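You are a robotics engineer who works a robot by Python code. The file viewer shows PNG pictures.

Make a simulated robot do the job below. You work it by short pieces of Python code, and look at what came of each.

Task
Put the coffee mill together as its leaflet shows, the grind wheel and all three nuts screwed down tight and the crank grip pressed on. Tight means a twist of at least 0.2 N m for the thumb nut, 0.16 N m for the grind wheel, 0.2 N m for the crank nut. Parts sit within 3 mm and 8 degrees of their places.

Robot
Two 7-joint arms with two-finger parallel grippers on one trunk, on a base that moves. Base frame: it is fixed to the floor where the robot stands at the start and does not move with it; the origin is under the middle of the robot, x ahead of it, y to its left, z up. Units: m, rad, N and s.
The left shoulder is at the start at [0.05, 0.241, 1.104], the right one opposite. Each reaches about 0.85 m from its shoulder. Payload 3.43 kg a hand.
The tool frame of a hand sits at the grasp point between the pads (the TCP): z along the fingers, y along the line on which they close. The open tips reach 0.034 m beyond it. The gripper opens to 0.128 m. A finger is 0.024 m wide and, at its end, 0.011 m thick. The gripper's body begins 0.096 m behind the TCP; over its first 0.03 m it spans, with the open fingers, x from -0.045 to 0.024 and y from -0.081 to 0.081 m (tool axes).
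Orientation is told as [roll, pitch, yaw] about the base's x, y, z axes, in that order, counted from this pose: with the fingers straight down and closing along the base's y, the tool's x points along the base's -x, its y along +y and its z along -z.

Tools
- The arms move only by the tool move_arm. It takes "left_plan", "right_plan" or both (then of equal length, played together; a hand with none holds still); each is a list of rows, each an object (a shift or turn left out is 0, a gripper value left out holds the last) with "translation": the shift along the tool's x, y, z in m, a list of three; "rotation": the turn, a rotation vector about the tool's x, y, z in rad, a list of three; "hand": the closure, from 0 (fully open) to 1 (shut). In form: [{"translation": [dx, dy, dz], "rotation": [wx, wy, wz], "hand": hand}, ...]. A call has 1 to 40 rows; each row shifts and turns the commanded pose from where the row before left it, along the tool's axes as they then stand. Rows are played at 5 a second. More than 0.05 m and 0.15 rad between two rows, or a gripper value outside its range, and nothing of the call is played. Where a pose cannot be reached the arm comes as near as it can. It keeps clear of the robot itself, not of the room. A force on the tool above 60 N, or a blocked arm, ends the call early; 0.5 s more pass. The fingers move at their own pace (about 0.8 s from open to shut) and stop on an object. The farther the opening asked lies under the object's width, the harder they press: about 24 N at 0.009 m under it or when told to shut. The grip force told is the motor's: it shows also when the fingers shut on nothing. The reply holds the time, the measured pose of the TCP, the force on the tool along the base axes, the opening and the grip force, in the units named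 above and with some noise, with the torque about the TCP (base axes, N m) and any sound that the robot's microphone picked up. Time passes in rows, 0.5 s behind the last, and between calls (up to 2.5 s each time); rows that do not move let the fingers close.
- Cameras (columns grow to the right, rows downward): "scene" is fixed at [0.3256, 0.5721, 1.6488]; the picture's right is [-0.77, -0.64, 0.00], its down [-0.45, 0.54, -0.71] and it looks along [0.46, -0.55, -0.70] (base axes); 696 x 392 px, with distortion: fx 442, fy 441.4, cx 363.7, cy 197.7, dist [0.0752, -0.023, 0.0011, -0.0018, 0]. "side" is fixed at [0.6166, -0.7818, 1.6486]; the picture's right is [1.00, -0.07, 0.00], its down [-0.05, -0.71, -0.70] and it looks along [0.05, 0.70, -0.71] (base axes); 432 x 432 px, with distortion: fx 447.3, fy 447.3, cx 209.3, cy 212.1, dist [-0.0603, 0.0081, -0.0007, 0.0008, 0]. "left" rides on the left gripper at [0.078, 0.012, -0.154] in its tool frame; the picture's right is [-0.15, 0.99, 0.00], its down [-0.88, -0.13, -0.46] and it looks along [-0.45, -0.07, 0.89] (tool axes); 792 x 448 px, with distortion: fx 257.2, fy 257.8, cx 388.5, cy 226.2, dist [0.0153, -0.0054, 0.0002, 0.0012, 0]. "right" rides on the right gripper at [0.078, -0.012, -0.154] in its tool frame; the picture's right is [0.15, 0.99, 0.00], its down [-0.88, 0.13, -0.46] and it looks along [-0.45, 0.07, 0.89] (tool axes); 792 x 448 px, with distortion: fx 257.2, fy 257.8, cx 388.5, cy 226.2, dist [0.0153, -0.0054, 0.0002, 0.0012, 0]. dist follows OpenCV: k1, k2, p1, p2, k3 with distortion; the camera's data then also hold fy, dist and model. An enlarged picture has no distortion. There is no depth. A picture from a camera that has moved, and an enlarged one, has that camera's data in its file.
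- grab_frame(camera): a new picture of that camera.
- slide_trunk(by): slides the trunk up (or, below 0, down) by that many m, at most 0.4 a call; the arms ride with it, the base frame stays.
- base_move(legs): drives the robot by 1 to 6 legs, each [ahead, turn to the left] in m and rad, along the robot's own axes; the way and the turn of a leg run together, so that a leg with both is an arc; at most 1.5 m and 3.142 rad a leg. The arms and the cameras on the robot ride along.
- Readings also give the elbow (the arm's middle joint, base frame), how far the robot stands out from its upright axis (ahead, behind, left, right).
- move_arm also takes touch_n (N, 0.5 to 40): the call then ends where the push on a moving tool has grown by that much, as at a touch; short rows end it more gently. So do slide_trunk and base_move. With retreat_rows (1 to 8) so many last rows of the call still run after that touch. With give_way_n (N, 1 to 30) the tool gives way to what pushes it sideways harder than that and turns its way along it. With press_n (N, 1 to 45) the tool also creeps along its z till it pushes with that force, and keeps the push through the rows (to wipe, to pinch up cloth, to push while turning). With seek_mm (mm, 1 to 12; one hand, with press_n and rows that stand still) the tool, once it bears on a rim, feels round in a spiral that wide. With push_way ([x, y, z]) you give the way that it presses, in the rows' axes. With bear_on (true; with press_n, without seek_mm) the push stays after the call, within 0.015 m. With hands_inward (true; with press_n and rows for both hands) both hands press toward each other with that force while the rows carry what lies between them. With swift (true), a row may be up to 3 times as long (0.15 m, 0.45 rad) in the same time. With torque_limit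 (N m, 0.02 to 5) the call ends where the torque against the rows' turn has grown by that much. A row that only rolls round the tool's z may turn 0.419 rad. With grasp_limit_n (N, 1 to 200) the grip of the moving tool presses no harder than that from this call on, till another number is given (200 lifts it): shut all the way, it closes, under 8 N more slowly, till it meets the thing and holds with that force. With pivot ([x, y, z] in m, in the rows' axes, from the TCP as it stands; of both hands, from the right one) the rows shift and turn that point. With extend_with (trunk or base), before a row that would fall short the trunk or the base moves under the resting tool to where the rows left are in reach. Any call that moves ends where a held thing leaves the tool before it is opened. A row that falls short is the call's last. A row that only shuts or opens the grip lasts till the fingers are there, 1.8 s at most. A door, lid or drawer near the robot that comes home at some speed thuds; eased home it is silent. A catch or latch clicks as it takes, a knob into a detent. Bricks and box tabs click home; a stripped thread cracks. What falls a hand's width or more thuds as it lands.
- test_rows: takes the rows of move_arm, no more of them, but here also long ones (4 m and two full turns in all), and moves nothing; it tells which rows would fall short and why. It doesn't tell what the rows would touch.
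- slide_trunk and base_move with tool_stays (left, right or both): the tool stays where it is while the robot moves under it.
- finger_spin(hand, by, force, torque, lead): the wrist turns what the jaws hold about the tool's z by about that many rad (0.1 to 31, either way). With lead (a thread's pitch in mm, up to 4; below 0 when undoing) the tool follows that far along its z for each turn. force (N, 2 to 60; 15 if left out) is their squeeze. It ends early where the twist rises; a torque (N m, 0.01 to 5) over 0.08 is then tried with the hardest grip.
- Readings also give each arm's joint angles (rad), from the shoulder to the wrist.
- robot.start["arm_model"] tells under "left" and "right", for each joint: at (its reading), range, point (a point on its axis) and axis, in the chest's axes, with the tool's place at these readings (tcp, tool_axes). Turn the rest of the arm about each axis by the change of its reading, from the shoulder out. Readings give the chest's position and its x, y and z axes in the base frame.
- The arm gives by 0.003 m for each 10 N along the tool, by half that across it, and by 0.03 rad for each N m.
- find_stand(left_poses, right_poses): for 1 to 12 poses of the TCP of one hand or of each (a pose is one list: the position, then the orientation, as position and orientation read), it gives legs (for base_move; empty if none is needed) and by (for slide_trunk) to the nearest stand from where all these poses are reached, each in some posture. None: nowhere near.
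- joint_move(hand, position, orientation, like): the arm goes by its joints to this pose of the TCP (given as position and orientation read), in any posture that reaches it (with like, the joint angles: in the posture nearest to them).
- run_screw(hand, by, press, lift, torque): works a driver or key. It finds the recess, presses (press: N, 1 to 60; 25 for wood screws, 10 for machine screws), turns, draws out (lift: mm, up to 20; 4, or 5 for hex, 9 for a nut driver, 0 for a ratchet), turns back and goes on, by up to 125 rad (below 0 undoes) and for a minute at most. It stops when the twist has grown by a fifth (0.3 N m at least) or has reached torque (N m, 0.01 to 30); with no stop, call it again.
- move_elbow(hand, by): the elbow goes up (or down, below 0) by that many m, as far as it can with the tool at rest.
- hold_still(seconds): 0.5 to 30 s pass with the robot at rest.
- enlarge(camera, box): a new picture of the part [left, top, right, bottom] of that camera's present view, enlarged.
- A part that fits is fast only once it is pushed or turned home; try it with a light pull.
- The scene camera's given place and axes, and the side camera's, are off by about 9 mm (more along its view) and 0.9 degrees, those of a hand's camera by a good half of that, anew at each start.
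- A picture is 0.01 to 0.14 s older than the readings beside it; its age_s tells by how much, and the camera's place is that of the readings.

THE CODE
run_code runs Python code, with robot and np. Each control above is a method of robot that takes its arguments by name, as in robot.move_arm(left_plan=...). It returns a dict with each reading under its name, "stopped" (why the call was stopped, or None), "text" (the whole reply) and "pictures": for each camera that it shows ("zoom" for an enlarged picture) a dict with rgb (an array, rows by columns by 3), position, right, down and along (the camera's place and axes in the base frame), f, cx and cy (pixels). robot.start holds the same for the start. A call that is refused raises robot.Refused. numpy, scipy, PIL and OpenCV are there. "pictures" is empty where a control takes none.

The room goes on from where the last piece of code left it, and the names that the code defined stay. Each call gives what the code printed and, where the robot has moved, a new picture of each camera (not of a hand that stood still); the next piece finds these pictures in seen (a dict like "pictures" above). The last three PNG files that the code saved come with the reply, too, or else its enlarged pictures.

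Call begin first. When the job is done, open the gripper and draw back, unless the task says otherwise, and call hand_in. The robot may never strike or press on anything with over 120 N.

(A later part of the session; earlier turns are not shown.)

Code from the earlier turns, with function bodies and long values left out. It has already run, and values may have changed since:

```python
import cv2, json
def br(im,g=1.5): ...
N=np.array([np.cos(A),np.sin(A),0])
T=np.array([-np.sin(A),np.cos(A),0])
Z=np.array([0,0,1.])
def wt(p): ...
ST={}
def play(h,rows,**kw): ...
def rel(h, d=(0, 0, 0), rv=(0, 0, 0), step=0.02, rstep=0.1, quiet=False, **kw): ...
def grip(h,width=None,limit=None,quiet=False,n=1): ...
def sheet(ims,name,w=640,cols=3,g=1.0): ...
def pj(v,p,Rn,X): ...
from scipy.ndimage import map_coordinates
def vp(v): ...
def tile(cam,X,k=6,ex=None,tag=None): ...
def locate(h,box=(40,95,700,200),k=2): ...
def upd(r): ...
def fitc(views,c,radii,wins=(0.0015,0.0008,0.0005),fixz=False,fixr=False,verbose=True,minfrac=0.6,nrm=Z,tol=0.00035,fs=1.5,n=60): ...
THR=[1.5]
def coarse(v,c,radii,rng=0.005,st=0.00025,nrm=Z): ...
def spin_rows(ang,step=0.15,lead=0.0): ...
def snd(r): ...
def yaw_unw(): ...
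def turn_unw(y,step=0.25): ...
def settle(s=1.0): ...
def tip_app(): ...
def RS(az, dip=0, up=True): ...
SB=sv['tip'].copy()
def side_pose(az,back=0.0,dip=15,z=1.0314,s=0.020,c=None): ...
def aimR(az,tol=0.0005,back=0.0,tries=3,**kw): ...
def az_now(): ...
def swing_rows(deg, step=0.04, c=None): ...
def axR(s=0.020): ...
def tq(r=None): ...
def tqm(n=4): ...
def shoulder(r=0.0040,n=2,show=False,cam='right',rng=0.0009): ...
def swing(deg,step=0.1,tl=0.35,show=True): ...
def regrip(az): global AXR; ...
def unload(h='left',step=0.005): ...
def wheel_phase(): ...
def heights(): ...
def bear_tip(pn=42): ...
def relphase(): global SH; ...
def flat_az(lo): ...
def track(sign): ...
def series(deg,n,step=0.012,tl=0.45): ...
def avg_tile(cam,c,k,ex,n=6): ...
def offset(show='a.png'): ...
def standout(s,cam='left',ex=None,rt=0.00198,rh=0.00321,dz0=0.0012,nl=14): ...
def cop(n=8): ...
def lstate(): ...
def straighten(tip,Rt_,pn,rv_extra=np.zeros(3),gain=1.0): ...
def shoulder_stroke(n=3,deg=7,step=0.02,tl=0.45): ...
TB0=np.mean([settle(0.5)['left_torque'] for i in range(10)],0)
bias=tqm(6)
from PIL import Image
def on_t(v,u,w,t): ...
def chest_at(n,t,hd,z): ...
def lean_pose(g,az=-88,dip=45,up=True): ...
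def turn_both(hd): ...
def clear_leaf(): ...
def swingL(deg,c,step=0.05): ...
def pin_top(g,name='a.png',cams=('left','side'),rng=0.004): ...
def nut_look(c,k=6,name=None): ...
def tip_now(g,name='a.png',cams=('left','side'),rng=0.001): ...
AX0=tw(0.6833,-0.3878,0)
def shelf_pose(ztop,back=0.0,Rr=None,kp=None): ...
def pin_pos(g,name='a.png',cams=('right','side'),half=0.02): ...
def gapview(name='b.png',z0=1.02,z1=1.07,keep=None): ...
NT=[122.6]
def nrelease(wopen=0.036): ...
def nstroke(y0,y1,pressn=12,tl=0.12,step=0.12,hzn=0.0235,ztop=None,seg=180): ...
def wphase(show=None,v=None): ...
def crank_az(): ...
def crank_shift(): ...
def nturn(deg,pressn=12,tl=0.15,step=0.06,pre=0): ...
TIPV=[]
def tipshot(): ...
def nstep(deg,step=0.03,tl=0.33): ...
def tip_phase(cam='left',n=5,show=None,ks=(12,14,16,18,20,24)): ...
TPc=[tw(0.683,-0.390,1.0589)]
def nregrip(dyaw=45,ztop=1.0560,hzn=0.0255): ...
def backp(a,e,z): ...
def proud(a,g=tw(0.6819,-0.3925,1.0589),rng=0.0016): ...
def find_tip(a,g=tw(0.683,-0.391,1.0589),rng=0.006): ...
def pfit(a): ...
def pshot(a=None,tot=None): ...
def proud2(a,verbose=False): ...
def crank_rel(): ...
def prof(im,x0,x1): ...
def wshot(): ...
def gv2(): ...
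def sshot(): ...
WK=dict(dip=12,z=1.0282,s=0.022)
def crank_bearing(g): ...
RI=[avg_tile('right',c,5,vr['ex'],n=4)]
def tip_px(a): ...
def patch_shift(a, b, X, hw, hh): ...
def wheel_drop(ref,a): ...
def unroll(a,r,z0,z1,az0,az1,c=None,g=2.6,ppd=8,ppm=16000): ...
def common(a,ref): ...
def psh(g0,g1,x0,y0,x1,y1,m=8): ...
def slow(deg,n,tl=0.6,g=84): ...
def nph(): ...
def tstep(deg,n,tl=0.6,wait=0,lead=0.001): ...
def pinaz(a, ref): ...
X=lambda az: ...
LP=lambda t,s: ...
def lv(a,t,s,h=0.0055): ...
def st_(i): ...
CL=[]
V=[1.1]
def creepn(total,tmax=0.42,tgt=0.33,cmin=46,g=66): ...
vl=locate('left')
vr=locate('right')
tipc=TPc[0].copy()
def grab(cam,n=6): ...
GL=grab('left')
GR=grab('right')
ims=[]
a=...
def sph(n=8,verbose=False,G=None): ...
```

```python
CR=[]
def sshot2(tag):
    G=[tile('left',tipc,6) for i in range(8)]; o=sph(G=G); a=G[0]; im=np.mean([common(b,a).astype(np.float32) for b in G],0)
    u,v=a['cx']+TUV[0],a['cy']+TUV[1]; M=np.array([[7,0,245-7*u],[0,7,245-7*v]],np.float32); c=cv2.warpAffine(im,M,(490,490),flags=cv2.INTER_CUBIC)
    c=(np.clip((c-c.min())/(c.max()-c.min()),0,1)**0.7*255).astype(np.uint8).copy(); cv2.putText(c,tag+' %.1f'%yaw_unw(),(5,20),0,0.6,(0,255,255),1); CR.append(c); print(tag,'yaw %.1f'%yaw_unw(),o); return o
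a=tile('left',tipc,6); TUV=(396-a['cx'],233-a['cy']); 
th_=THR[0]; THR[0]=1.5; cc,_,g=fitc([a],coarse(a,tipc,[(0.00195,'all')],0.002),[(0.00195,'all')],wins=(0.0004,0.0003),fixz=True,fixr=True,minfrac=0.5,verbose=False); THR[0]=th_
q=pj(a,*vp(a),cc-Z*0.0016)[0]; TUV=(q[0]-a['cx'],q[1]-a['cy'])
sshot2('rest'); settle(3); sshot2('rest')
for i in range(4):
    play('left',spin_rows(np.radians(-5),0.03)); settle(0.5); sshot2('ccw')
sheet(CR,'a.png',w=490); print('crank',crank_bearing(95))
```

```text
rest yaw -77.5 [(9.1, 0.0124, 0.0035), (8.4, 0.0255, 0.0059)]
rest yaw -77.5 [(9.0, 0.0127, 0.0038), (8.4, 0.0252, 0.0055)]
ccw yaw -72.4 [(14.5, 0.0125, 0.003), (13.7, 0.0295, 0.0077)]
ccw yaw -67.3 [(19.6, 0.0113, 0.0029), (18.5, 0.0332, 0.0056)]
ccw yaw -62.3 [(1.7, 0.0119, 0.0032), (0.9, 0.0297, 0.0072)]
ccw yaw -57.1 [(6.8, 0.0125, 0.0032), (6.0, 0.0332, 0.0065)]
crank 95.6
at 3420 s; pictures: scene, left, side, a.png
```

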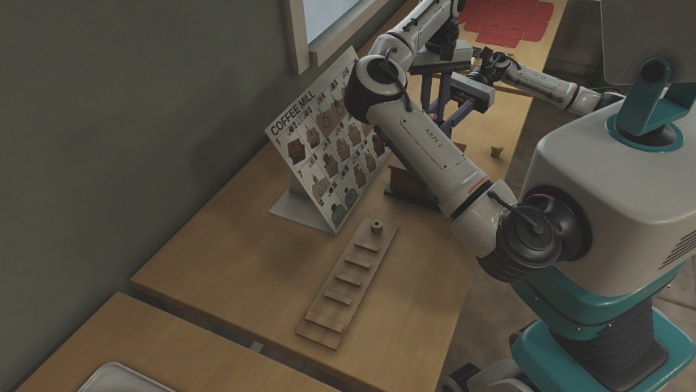

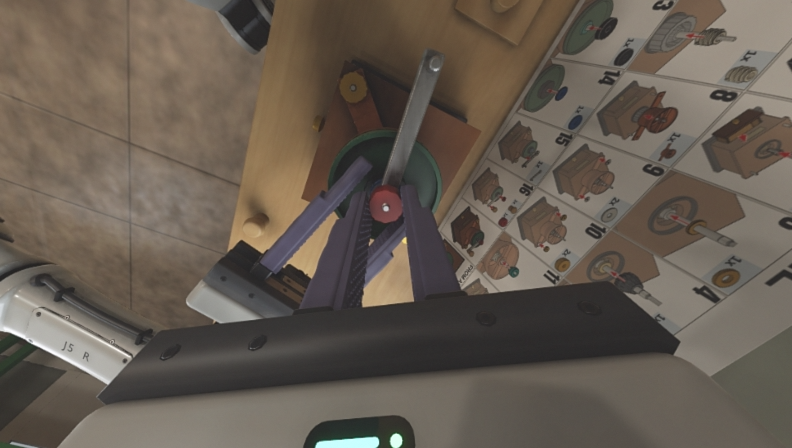

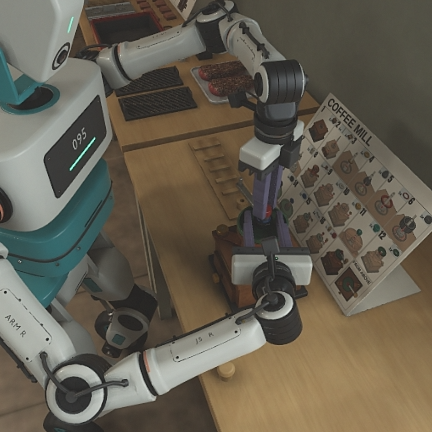

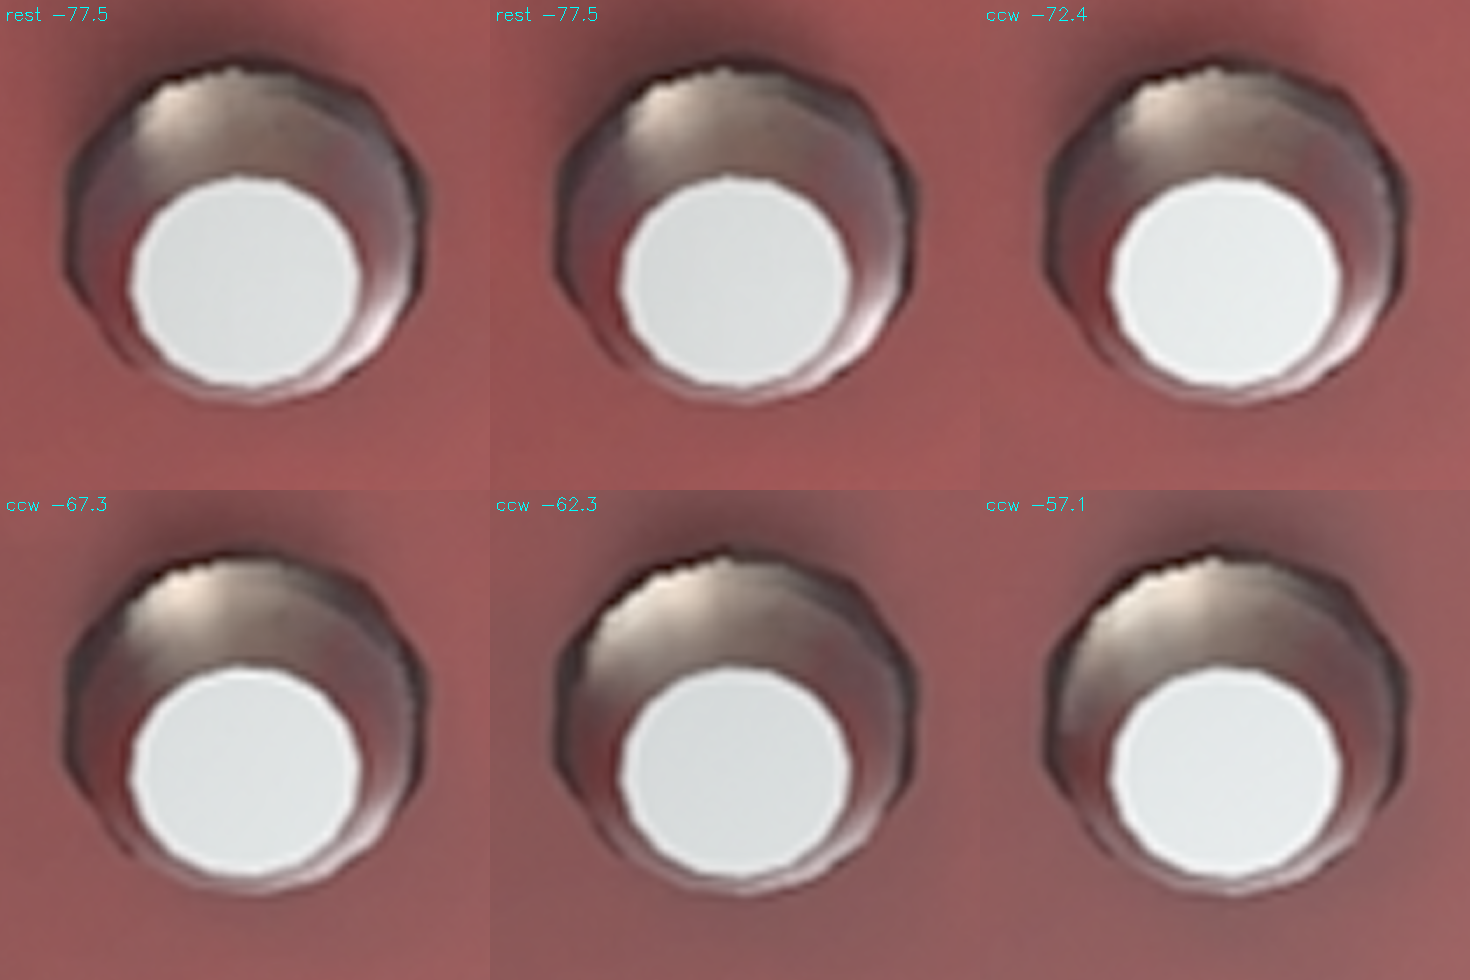

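```python
CR=[]
for y in (-77.5,-87.3,-92.5,-97.6,-102.4):
    turn_unw(y,0.06); settle(0.6); o=sshot2('cw'); print('    rel',[round((x[0]-yaw_unw())%22.5,1) for x in o])
a=GL[0]; im=np.mean([common(b,a).astype(np.float32) for b in GL],0); u,v=a['cx']+TUV[0],a['cy']+TUV[1]; M=np.array([[7,0,245-7*u],[0,7,245-7*v]],np.float32); c=cv2.warpAffine(im,M,(490,490),flags=cv2.INTER_CUBIC)
CR.append((np.clip((c-c.min())/(c.max()-c.min()),0,1)**0.7*255).astype(np.uint8)); sheet(CR,'a.png',w=490)
```

```text
cw yaw -77.7 [(8.7, 0.0132, 0.003), (8.1, 0.0286, 0.0066)]
    rel [18.9, 18.3]
cw yaw -87.4 [(7.9, 0.0128, 0.0073), (11.2, 0.0626, 0.0024)]
    rel [5.3, 8.6]
cw yaw -92.2 [(15.6, 0.0033, 0.0086), (19.4, 0.0116, 0.01)]
    rel [17.8, 21.6]
cw yaw -97.9 [(20.8, 0.0178, 0.0096), (19.1, 0.0291, 0.0042)]
    rel [6.2, 4.5]
cw yaw -102.2 [(21.3, 0.0023, 0.0133), (1.9, 0.0149, 0.01)]
    rel [11.0, 14.1]
at 3427 s; pictures: scene, left, side, a.png
```

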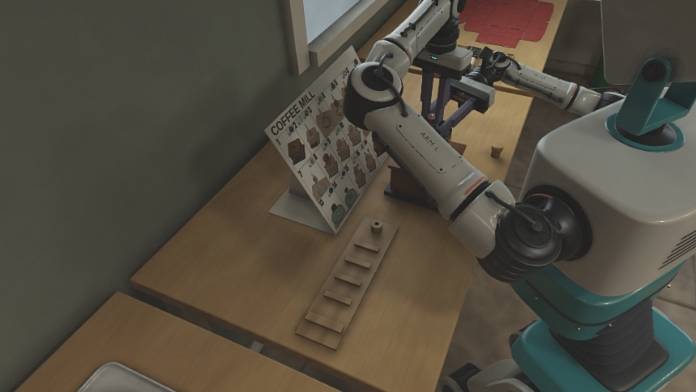

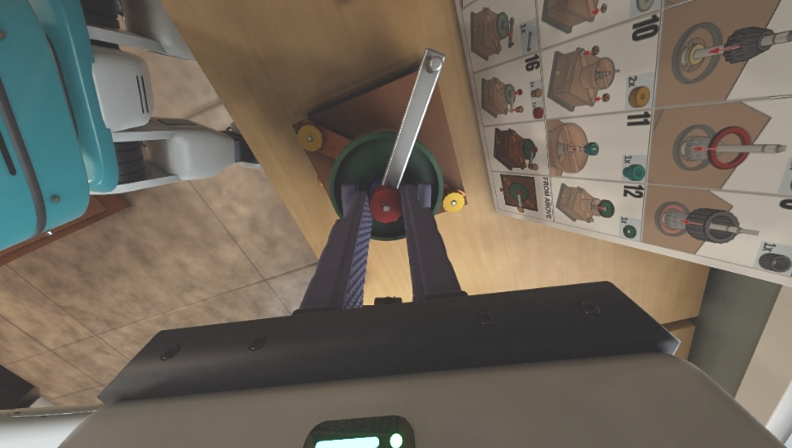

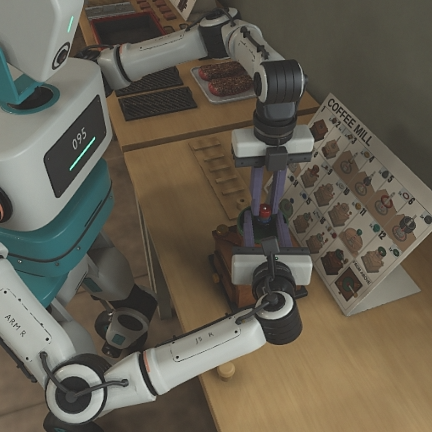

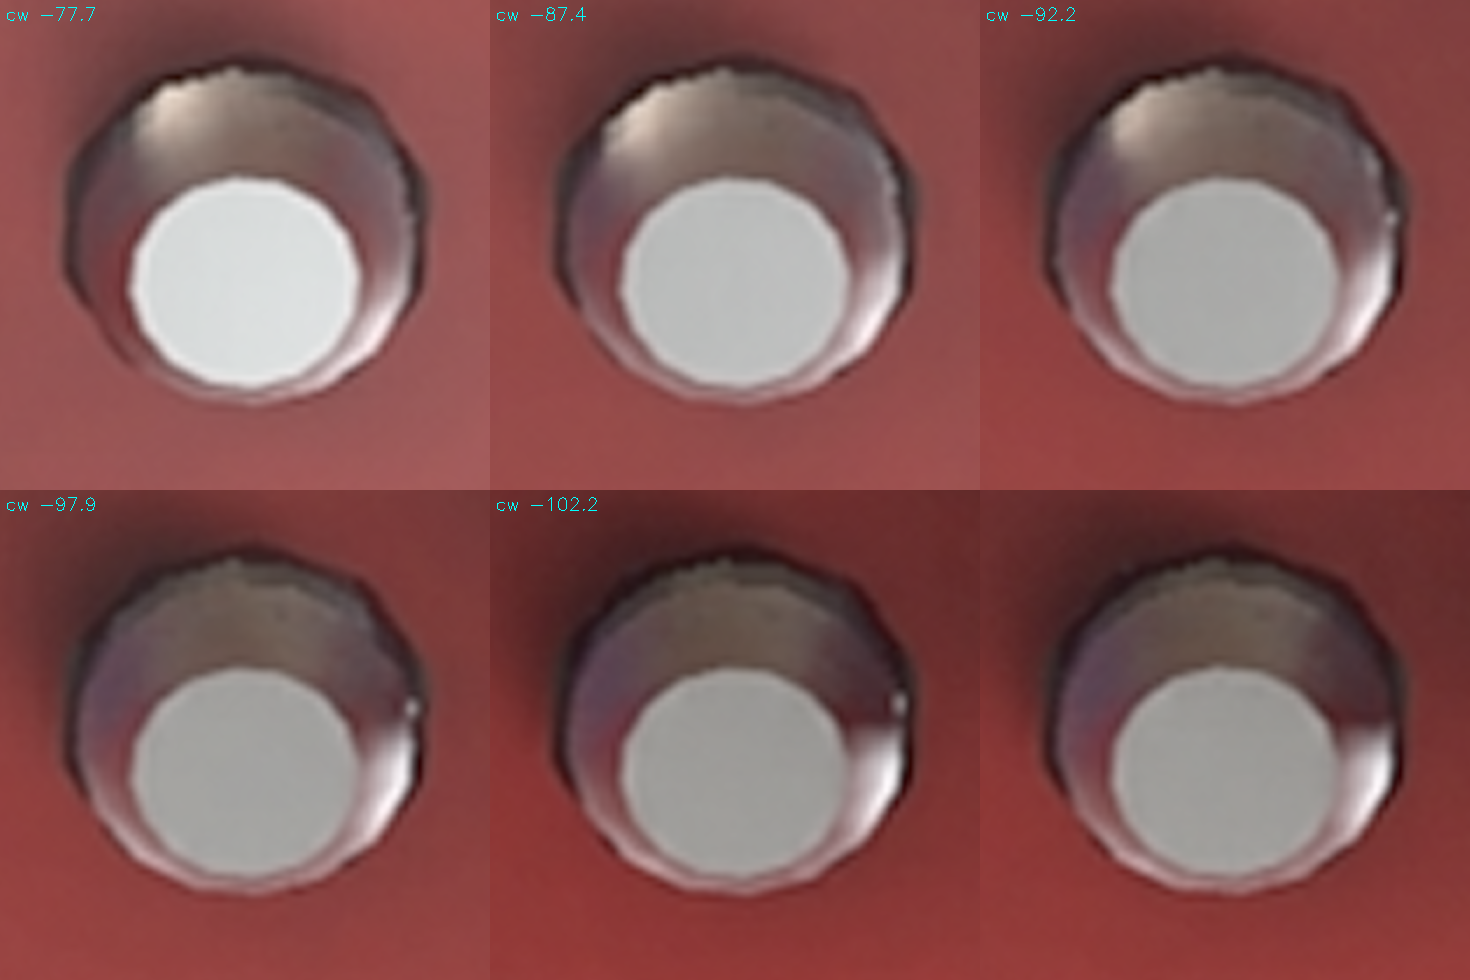

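```python
CR=[]
turn_unw(-57.8,0.06); settle(0.6); grip('right',None,limit=60,n=2,quiet=True); print('w',ST['right_width'],np.round(tqm(2)-bias,3))
def rep(tag):
    o=sshot2(tag); print('    shaft minus hand',[round((x[0]-yaw_unw())%22.5,1) for x in o])
rep('start')
for i in range(3):
    y0=yaw_unw(); r=upd(robot.move_arm(left_plan=[{'rotation':[0,0,np.radians(5)/28]}]*28,torque_limit=0.5)); NT[0]+=y0-yaw_unw(); print('dyn',np.round(-(np.array(tq(r))-bias),2),ST['left_width'],[x[:80] for x in snd(r) if 'joints allow' not in x]); settle(2); rep('cw')
sheet(CR,'a.png',w=490,cols=4); print('crank',crank_bearing(86))
```

```text
w 0.0347 [ 0.02  -0.005]
start yaw -57.9 [(6.0, 0.0121, 0.0034), (5.1, 0.032, 0.0048)]
    shaft minus hand [18.9, 18.0]
dyn [0.34 0.32] 0.0245 []
cw yaw -62.7 [(1.2, 0.0116, 0.0038), (0.7, 0.0293, 0.0071)]
    shaft minus hand [18.9, 18.4]
dyn [0.36 0.34] 0.0245 []
cw yaw -67.6 [(18.9, 0.0123, 0.0041), (18.1, 0.0314, 0.0053)]
    shaft minus hand [19.0, 18.2]
dyn [0.34 0.32] 0.0245 []
cw yaw -72.6 [(14.2, 0.0111, 0.003), (14.0, 0.0293, 0.0051)]
    shaft minus hand [19.3, 19.1]
crank 85.5
at 3461 s; pictures: scene, right, left, side, a.png
```

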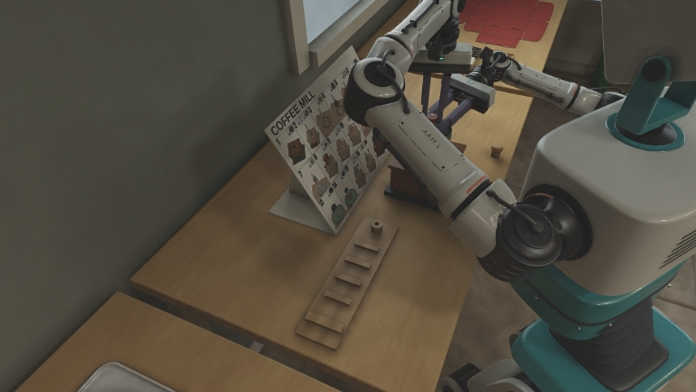

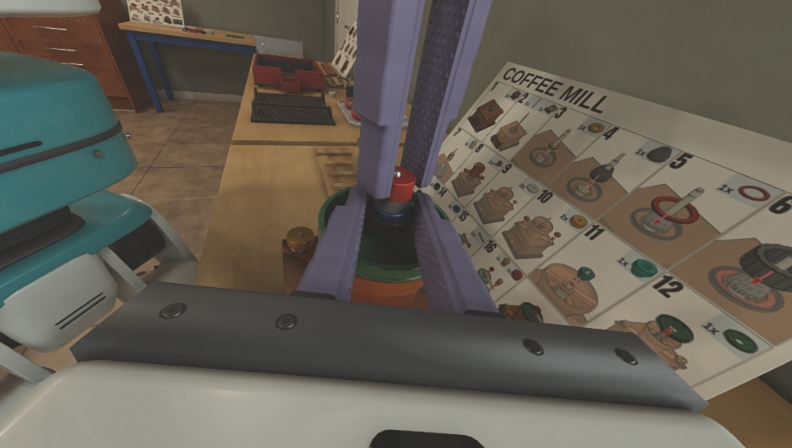

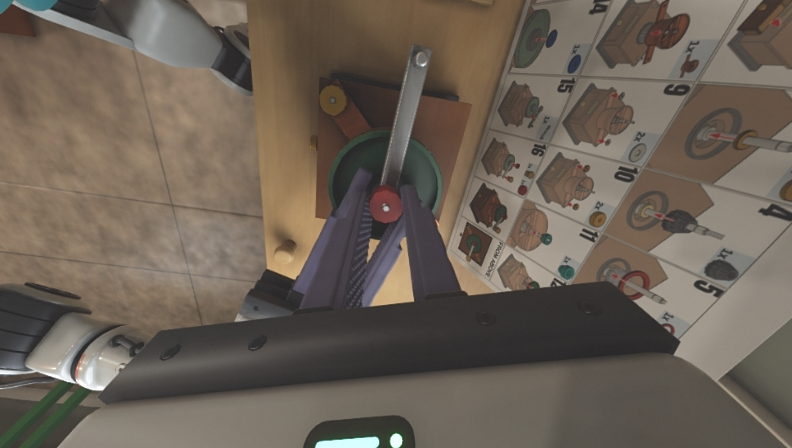

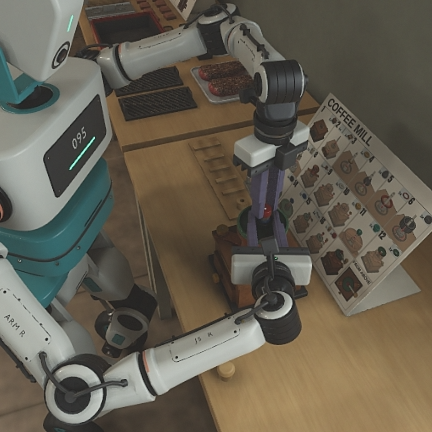

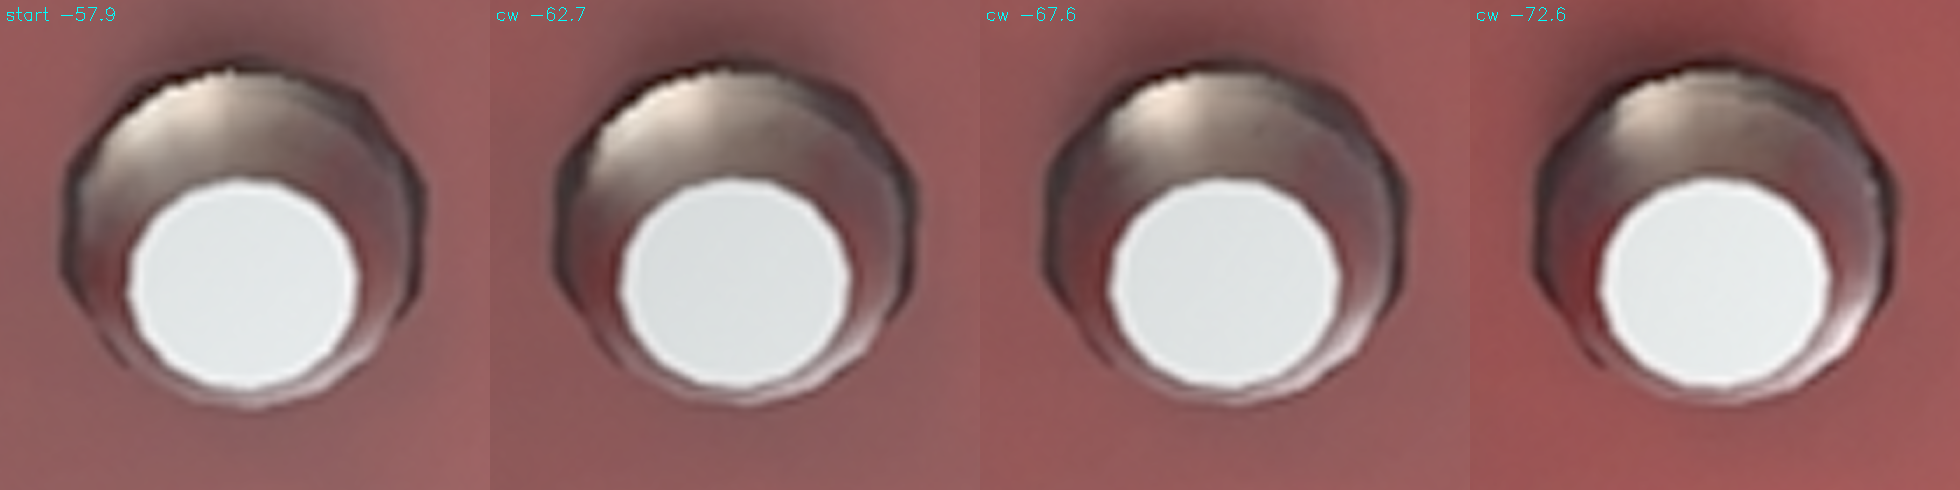

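```python
a=tile('left',tipc,6); th_=THR[0]; THR[0]=1.5; cc,_,g=fitc([a],coarse(a,tipc,[(0.00195,'all')],0.002),[(0.00195,'all')],wins=(0.0004,0.0003),fixz=True,fixr=True,minfrac=0.5,verbose=False); THR[0]=th_
q=pj(a,*vp(a),cc)[0]; TOP=[np.array([(q[0]-a['cx'])/a['f'],(q[1]-a['cy'])/a['f']])]; print(TOP)
def sph2(n=8):
    G=[tile('left',tipc,6) for i in range(n)]; a=dict(G[0]); im=np.mean([common(b,a).astype(np.float32) for b in G],0); ch=cv2.GaussianBlur(im[...,1],(0,0),0.5); pv=vp(a)
    # the flat top: the most even disc near the last place
    q0=TOP[0]*a['f']+[a['cx'],a['cy']]; yy,xx=np.mgrid[-13:14,-13:14]; k=((xx/13.5)**2+(yy/12.5)**2<1).astype(np.float32); k/=k.sum()
    m=cv2.filter2D(ch,-1,k); sd=np.sqrt(np.maximum(cv2.filter2D(ch*ch,-1,k)-m*m,0)); red=cv2.filter2D((im[...,0]-im[...,1]),-1,k); sc=(sd+np.abs(red))/(m+1)
    x0,y0=int(q0[0]),int(q0[1]); sub=sc[y0-22:y0+23,x0-22:x0+23]; j,i=np.unravel_index(sub.argmin(),sub.shape); q=np.array([[x0-22+i,y0-22+j]],float)
    cc=backp(a,q,1.0589)[0]; th=np.radians(np.arange(0,360,1.0)); U=np.cos(th)[:,None]*N+np.sin(th)[:,None]*T
    for it_,win in enumerate((0.00045,0.0003,0.00022)):
        rs=np.arange(-win,win+1e-9,0.00001); X=cc[None,None]+U[:,None]*(0.00197+rs)[None,:,None]; q=pj(a,*pv,X.reshape(-1,3))
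        v=map_coordinates(ch,[q[:,1],q[:,0]],order=3).reshape(360,-1); gr=-np.gradient(v,axis=1); w=np.clip(gr-0.4*gr.max(1,keepdims=True),0,None); e=(w*rs).sum(1)/(w.sum(1)+1e-9)*1000
        gm=gr.max(1); wt_=np.clip(gm/np.median(gm),0,1.0)**2*(gm>0)*(np.abs(rs[gr.argmax(1)])<win*0.85); js=(1,2) if it_<2 else (1,2,3,4,5,6)
        M=np.column_stack([np.ones(360)]+[f(j*th) for j in js for f in (np.cos,np.sin)]+[np.cos(16*th),np.sin(16*th)]); ww=wt_.copy()
        for it in range(4):
            x=np.linalg.lstsq(M*ww[:,None],e*ww,rcond=1e-6)[0]; res_=e-M@x; ww=wt_/np.sqrt(1+(res_/0.02)**2)
        if it_<2: cc=cc+(x[1]*N+x[2]*T)/1000
    q=pj(a,*pv,cc)[0]; TOP[0]=np.array([(q[0]-a['cx'])/a['f'],(q[1]-a['cy'])/a['f']])
    ph=float(np.degrees(np.arctan2(x[-1],x[-2]))/16%22.5); return ph,float(np.hypot(*x[-2:])),float(np.median(np.abs(res_[wt_>0.3])))
def srel():
    ph,am,rs=sph2(); y=np.mean([yaw_unw()]); return round((ph-y)%22.5,1),round(am,4),round(rs,4)
def back(deg,v=1.5,wait=2.5,tl=0.5):
    n=int(np.ceil(abs(deg)/v*5)); y0=yaw_unw(); r=upd(robot.move_arm(left_plan=[{'rotation':[0,0,-np.radians(deg)/n]}]*n,torque_limit=tl)); NT[0]+=y0-yaw_unw(); t=-(np.array(tq(r))-bias); s=[x[:80] for x in snd(r) if 'joints allow' not in x]
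    settle(wait); ts=-(tqm(4)-bias).mean(); sr=srel(); print('NT %.0f yaw %.1f dyn %.2f rest %.3f'%(NT[0],yaw_unw(),t.mean(),ts),'shaft-hand',sr,'w',ST['left_width'],ST['right_width'],s); return t.mean(),ts,sr,s
print(NT,srel())
for i in range(2): back(6.5)
print('crank',crank_bearing(93))
```

```text
[array([-0.0105, -0.0688])]
[1332.330876494252] (np.float64(19.3), 0.0111, 0.003)
NT 1327 yaw -66.5 dyn -0.22 rest -0.039 shaft-hand (np.float64(15.0), 0.0139, 0.0033) w 0.0241 0.0347 []
NT 1320 yaw -59.9 dyn -0.18 rest -0.036 shaft-hand (np.float64(9.9), 0.0111, 0.0029) w 0.0241 0.0347 []
crank 92.6
at 3482 s; pictures: scene, left, side, 6800_zoom.png, 6801_zoom.png, 6802_zoom.png
```

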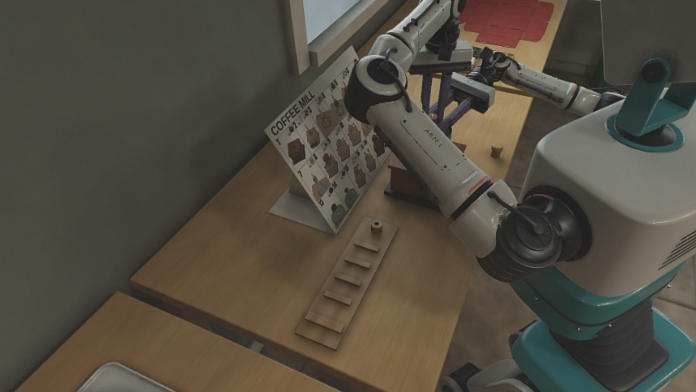

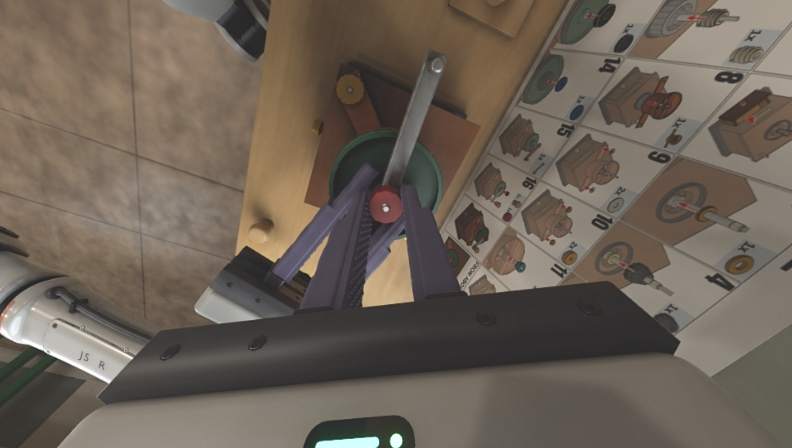

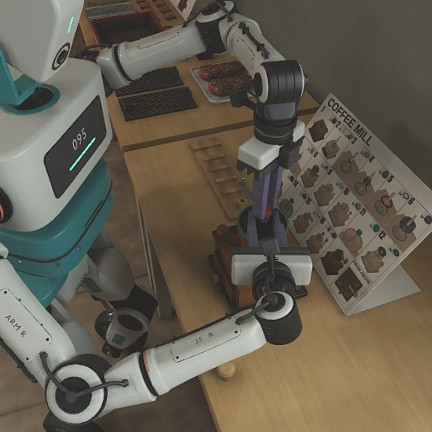

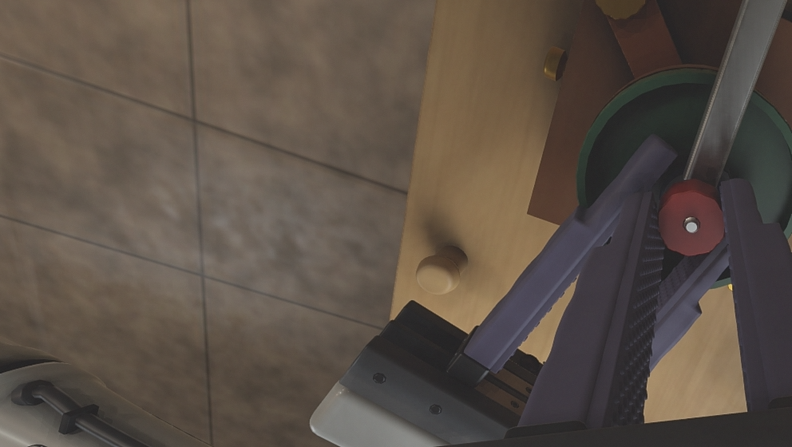

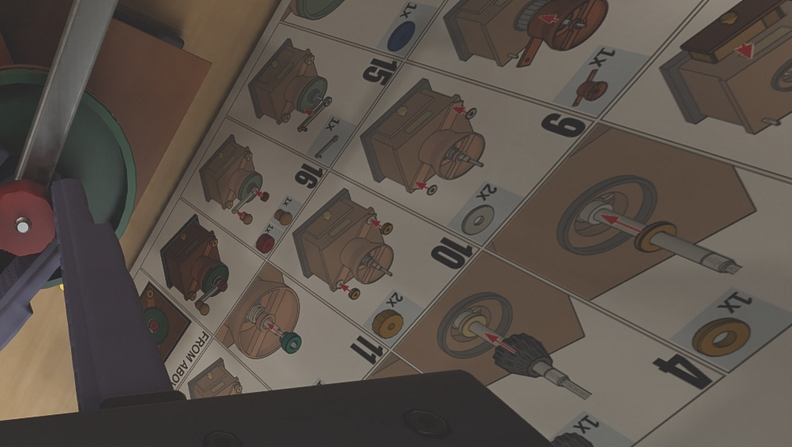

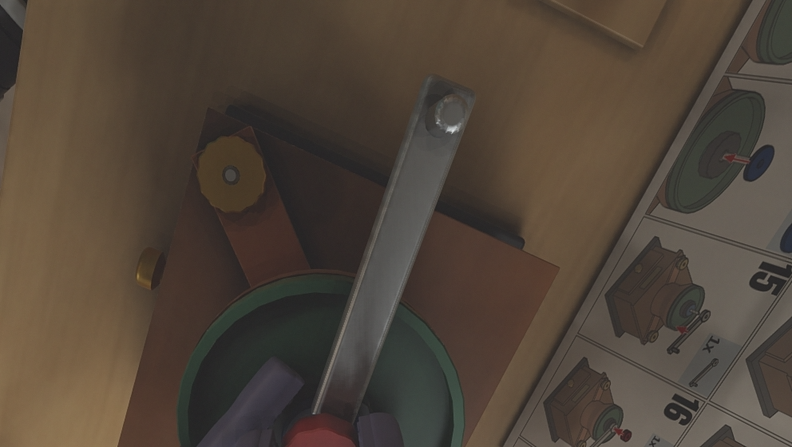

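```python
for i in range(4): back(-4.5,v=1.1)
print('crank',crank_bearing(82))
```

```text
NT 1324 yaw -64.1 dyn 0.27 rest 0.120 shaft-hand (np.float64(13.9), 0.0103, 0.0032) w 0.0241 0.0347 []
NT 1328 yaw -68.5 dyn 0.32 rest 0.117 shaft-hand (np.float64(18.6), 0.01, 0.0033) w 0.0243 0.0347 []
NT 1331 yaw -72.5 dyn 0.29 rest 0.159 shaft-hand (np.float64(18.2), 0.0091, 0.004) w 0.0243 0.0347 []
NT 1336 yaw -77.1 dyn 0.34 rest 0.138 shaft-hand (np.float64(18.2), 0.0128, 0.0042) w 0.0243 0.0347 []
crank 82.9
at 3524 s; pictures: scene, left, side, 6861_zoom.png, 6862_zoom.png, 6863_zoom.png
```

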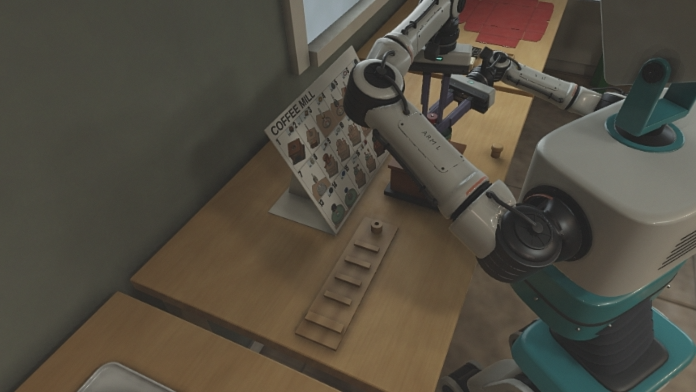

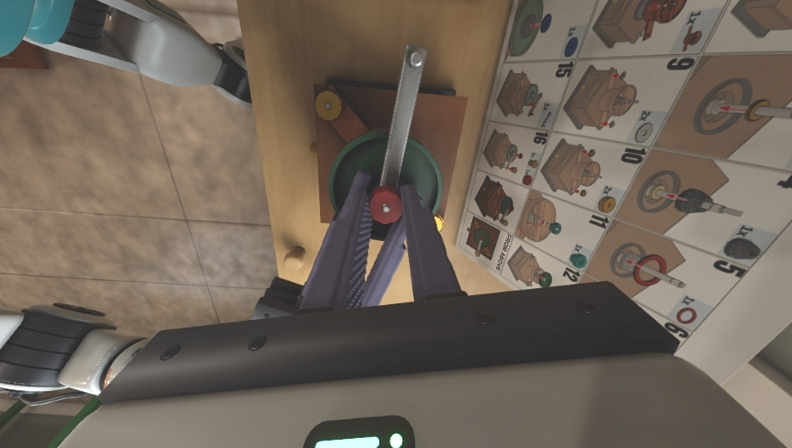

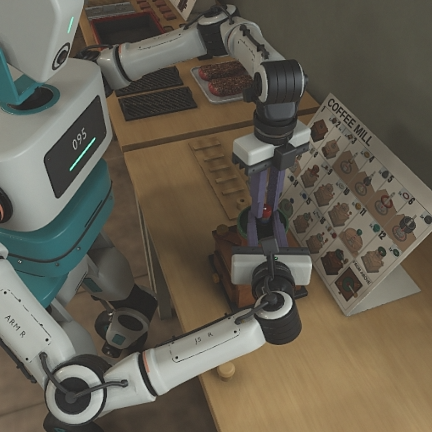

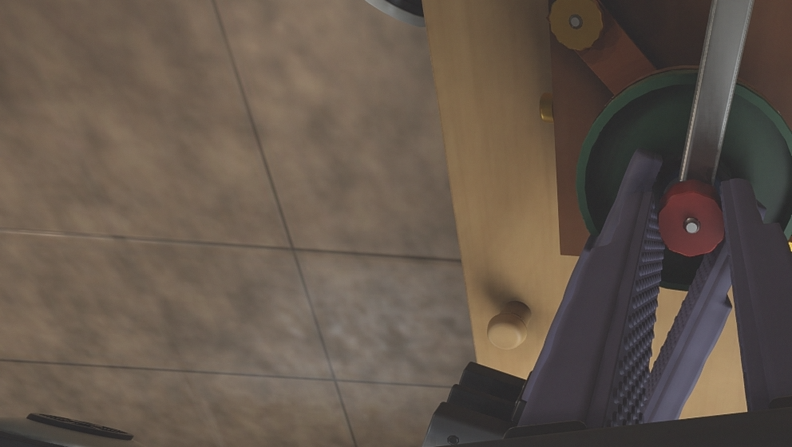

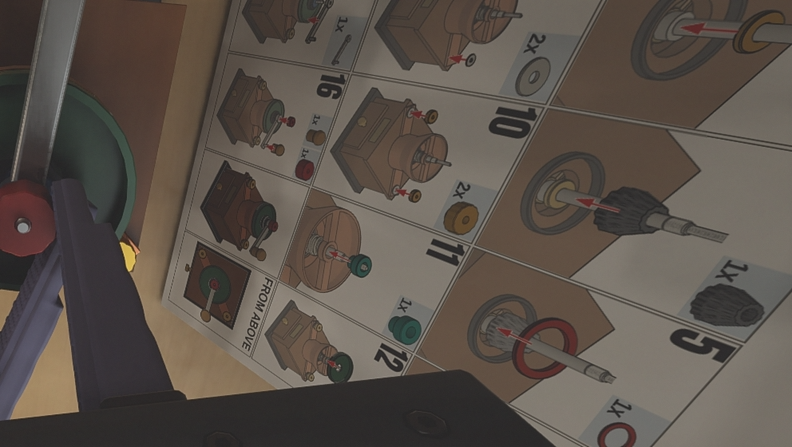

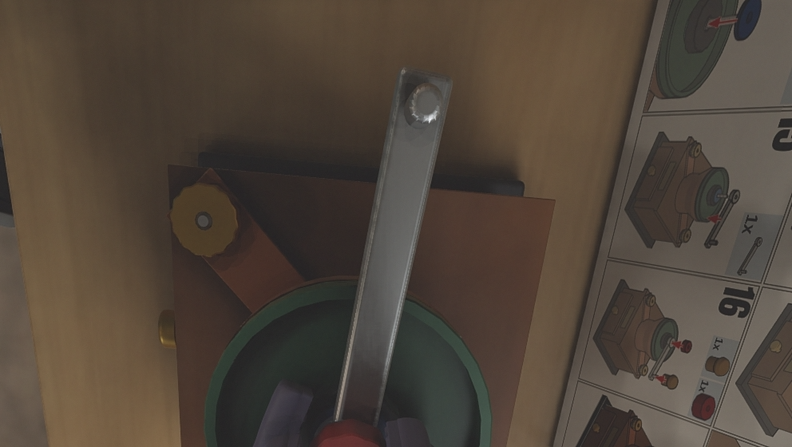

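```python
print('TB0',TB0,'SB',wt(SB),'TPc',wt(TPc[0]),'az',az_now())
a=tipshot(); NREF=a; print(pfit(a)[1:4],proud2(a))
```

```text
TB0 [-0.001 -0.003  0.017] SB [ 0.6834 -0.3879  1.0591] TPc [ 0.6848 -0.3866  1.0589] az 69.77735561944118
(np.float64(1.8838279993958864), np.float64(8.286869977842606), np.float64(0.75)) (np.float64(nan), np.float64(nan), np.float64(1.8838279993958864))
at 3524 s; pictures: 6868_zoom.png, 6869_zoom.png, 6870_zoom.png
```

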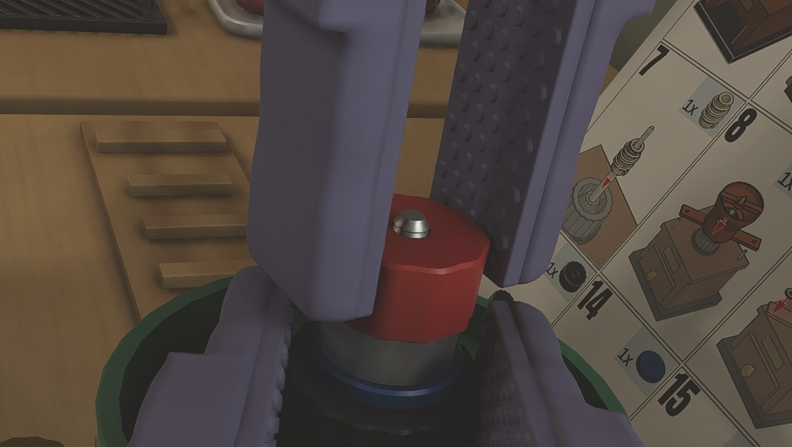

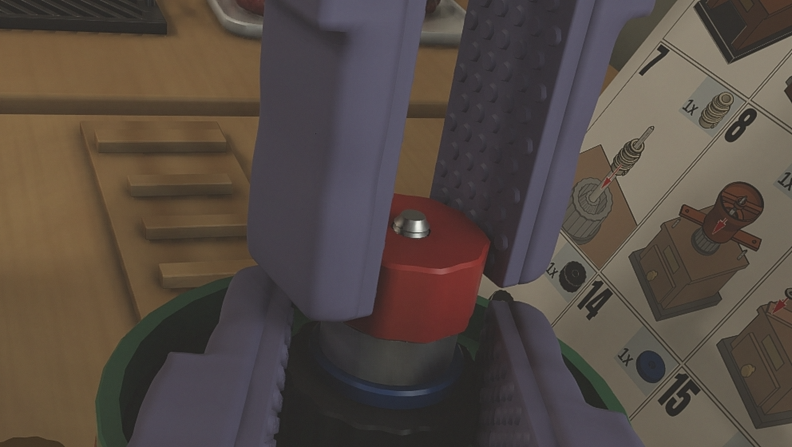

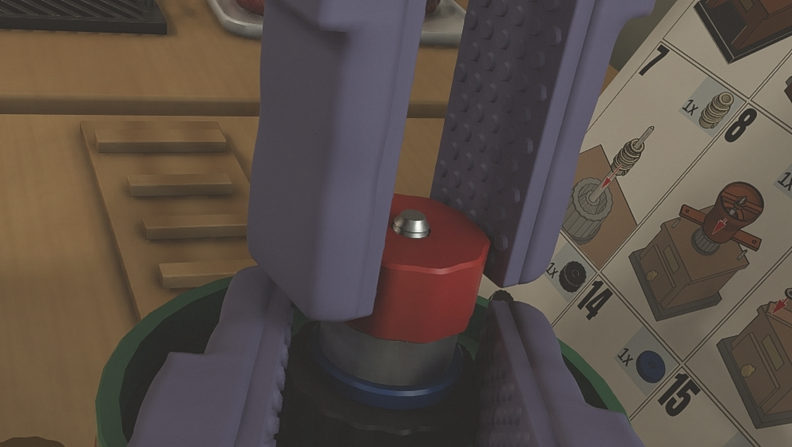

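```python
play('left',spin_rows(np.radians(-1.0),0.01)); grip('right',0.048,n=2,quiet=True); settle(0.5)
def tipnow():
    vl=locate('left'); a=tile('left',tipc,6,vl['ex']); q=TOP[0]*a['f']+[a['cx'],a['cy']]; return backp(a,q[None],1.0589)[0]
for i in range(2):
    sph2(4); e=wt(np.r_[AX0[:2],1.0589]-tipnow()); print('tip off',np.round(e*1000,2))
    if np.hypot(*e[:2])<0.0004: break
    rel('left',(e[0],e[1],0),step=0.001,quiet=True); settle(0.8); print(ST['left_mean force'])
play('left',spin_rows(np.radians(-15),0.05))
AXR=axR(0.022); print('axis by right',wt(AXR))
play('right',swing_rows(-(85-az_now()),0.06)); settle(0.6); print(aimR(85,**WK)); AXR=axR(0.022); print('axis by right',wt(AXR))
grip('right',None,limit=60,n=2,quiet=True); print('w',ST['right_width'],ST['right_mean force'],ST['left_mean force'],np.round(tqm(3)-bias,3),'crank',crank_bearing(98)); sph2(4); print('tip',wt(tipnow()))
vr=locate('right'); Image.fromarray(avg_tile('right',np.r_[AX0[:2],1.045],4,vr['ex'],n=3)['rgb']).save('a.png')
```

```text
tip off [-1.26 -0.79  0.  ]
[0.67, 0.6, 0.04]
tip off [-0.61 -0.48  0.  ]
[0.7, 1.32, 0.02]
axis by right [ 0.6845 -0.3887  1.0286]
[-0.01  0.46  0.19]
axis by right [ 0.683  -0.3883  1.0272]
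w 0.0344 [-0.19, -0.52, 0.09] [0.62, 0.36, -0.03] [-0.011  0.015] crank 99.1
tip [ 0.683  -0.3881  1.0589]
at 3536 s; pictures: scene, right, left, side, a.png
```

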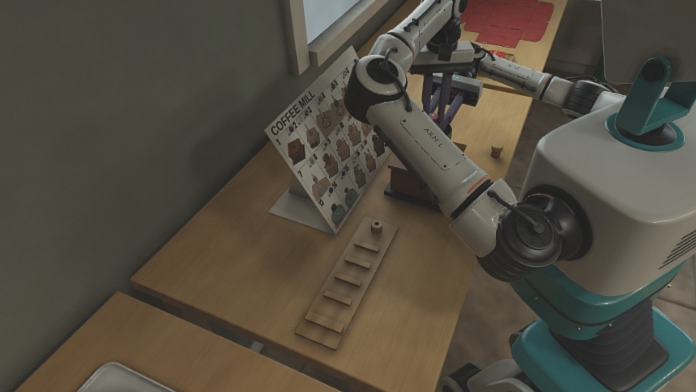

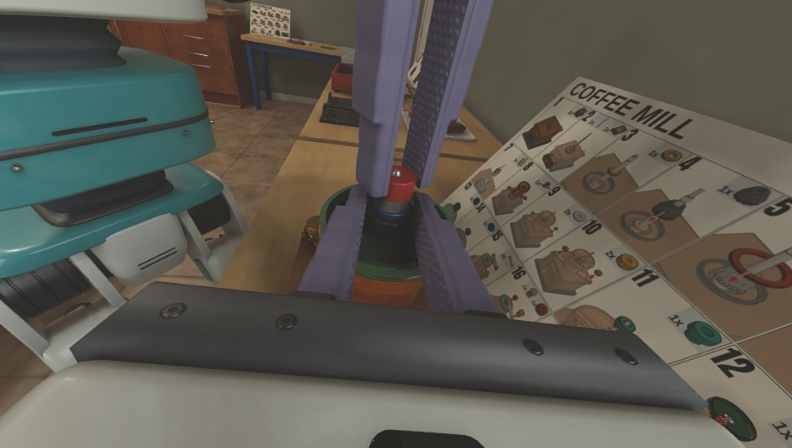

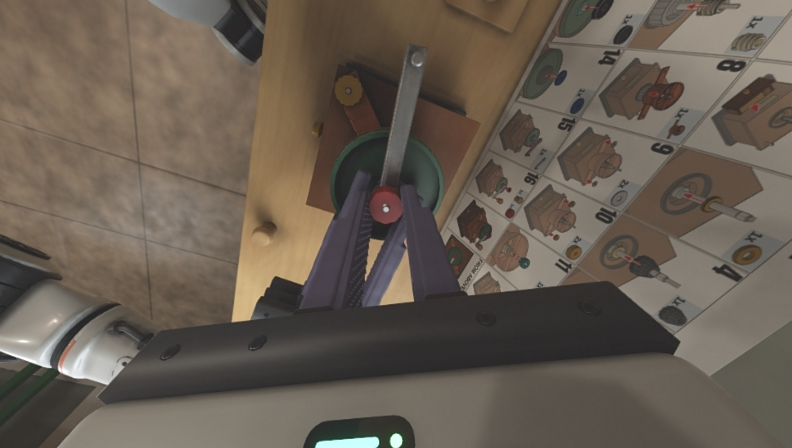

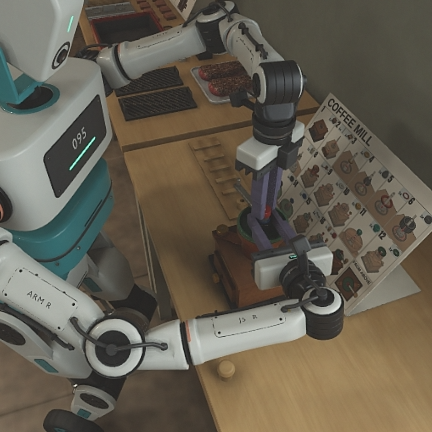

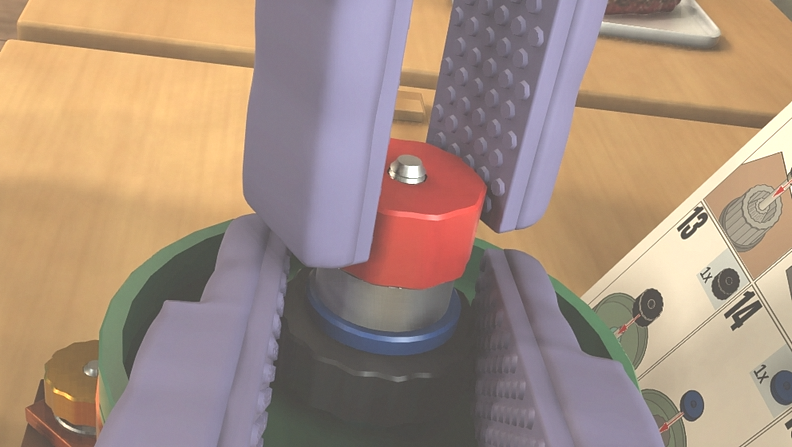

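```python
grip('left',0.036,n=2,quiet=True); rel('left',(0,0,0.022),step=0.008,quiet=True); turn_unw(-119,0.2); grip('left',None,limit=60,n=2,quiet=True); settle(0.5)
def rshot(): return avg_tile('right',np.r_[AX0[:2],1.047],4,vr['ex'],n=4)
R0_=rshot()
bear_tip(43); settle(1.0); print(lstate()); print('right',ST['right_mean force'],np.round(tqm(3)-bias,3))
R1_=rshot(); Image.fromarray(np.vstack([R0_['rgb'],R1_['rgb']])).save('a.png')
b=tile('side',np.r_[AX0[:2],1.055],6); Image.fromarray(br(b['rgb'],1.4)).save('b.png')
```

```text
went down 2.8 of 6.0 mm
bear [-1.4, 3.7, 42.1] []
tips [ 0.6814 -0.3883  1.0583] lean [   0.79   -0.75 -119.19] cop (array([0.6, 0.7]), array([-0.5,  3.4, 42.3]))
(array([ 0.7598, -0.194 ,  1.0583]), array([[ 0.2391,  0.9709,  0.0103],
       [ 0.9709, -0.239 , -0.0159],
       [-0.013 ,  0.0138, -0.9998]]))
right [2.84, -2.05, -0.1] [-0.017  0.012]
at 3554 s; pictures: scene, left, side, a.png, b.png
```

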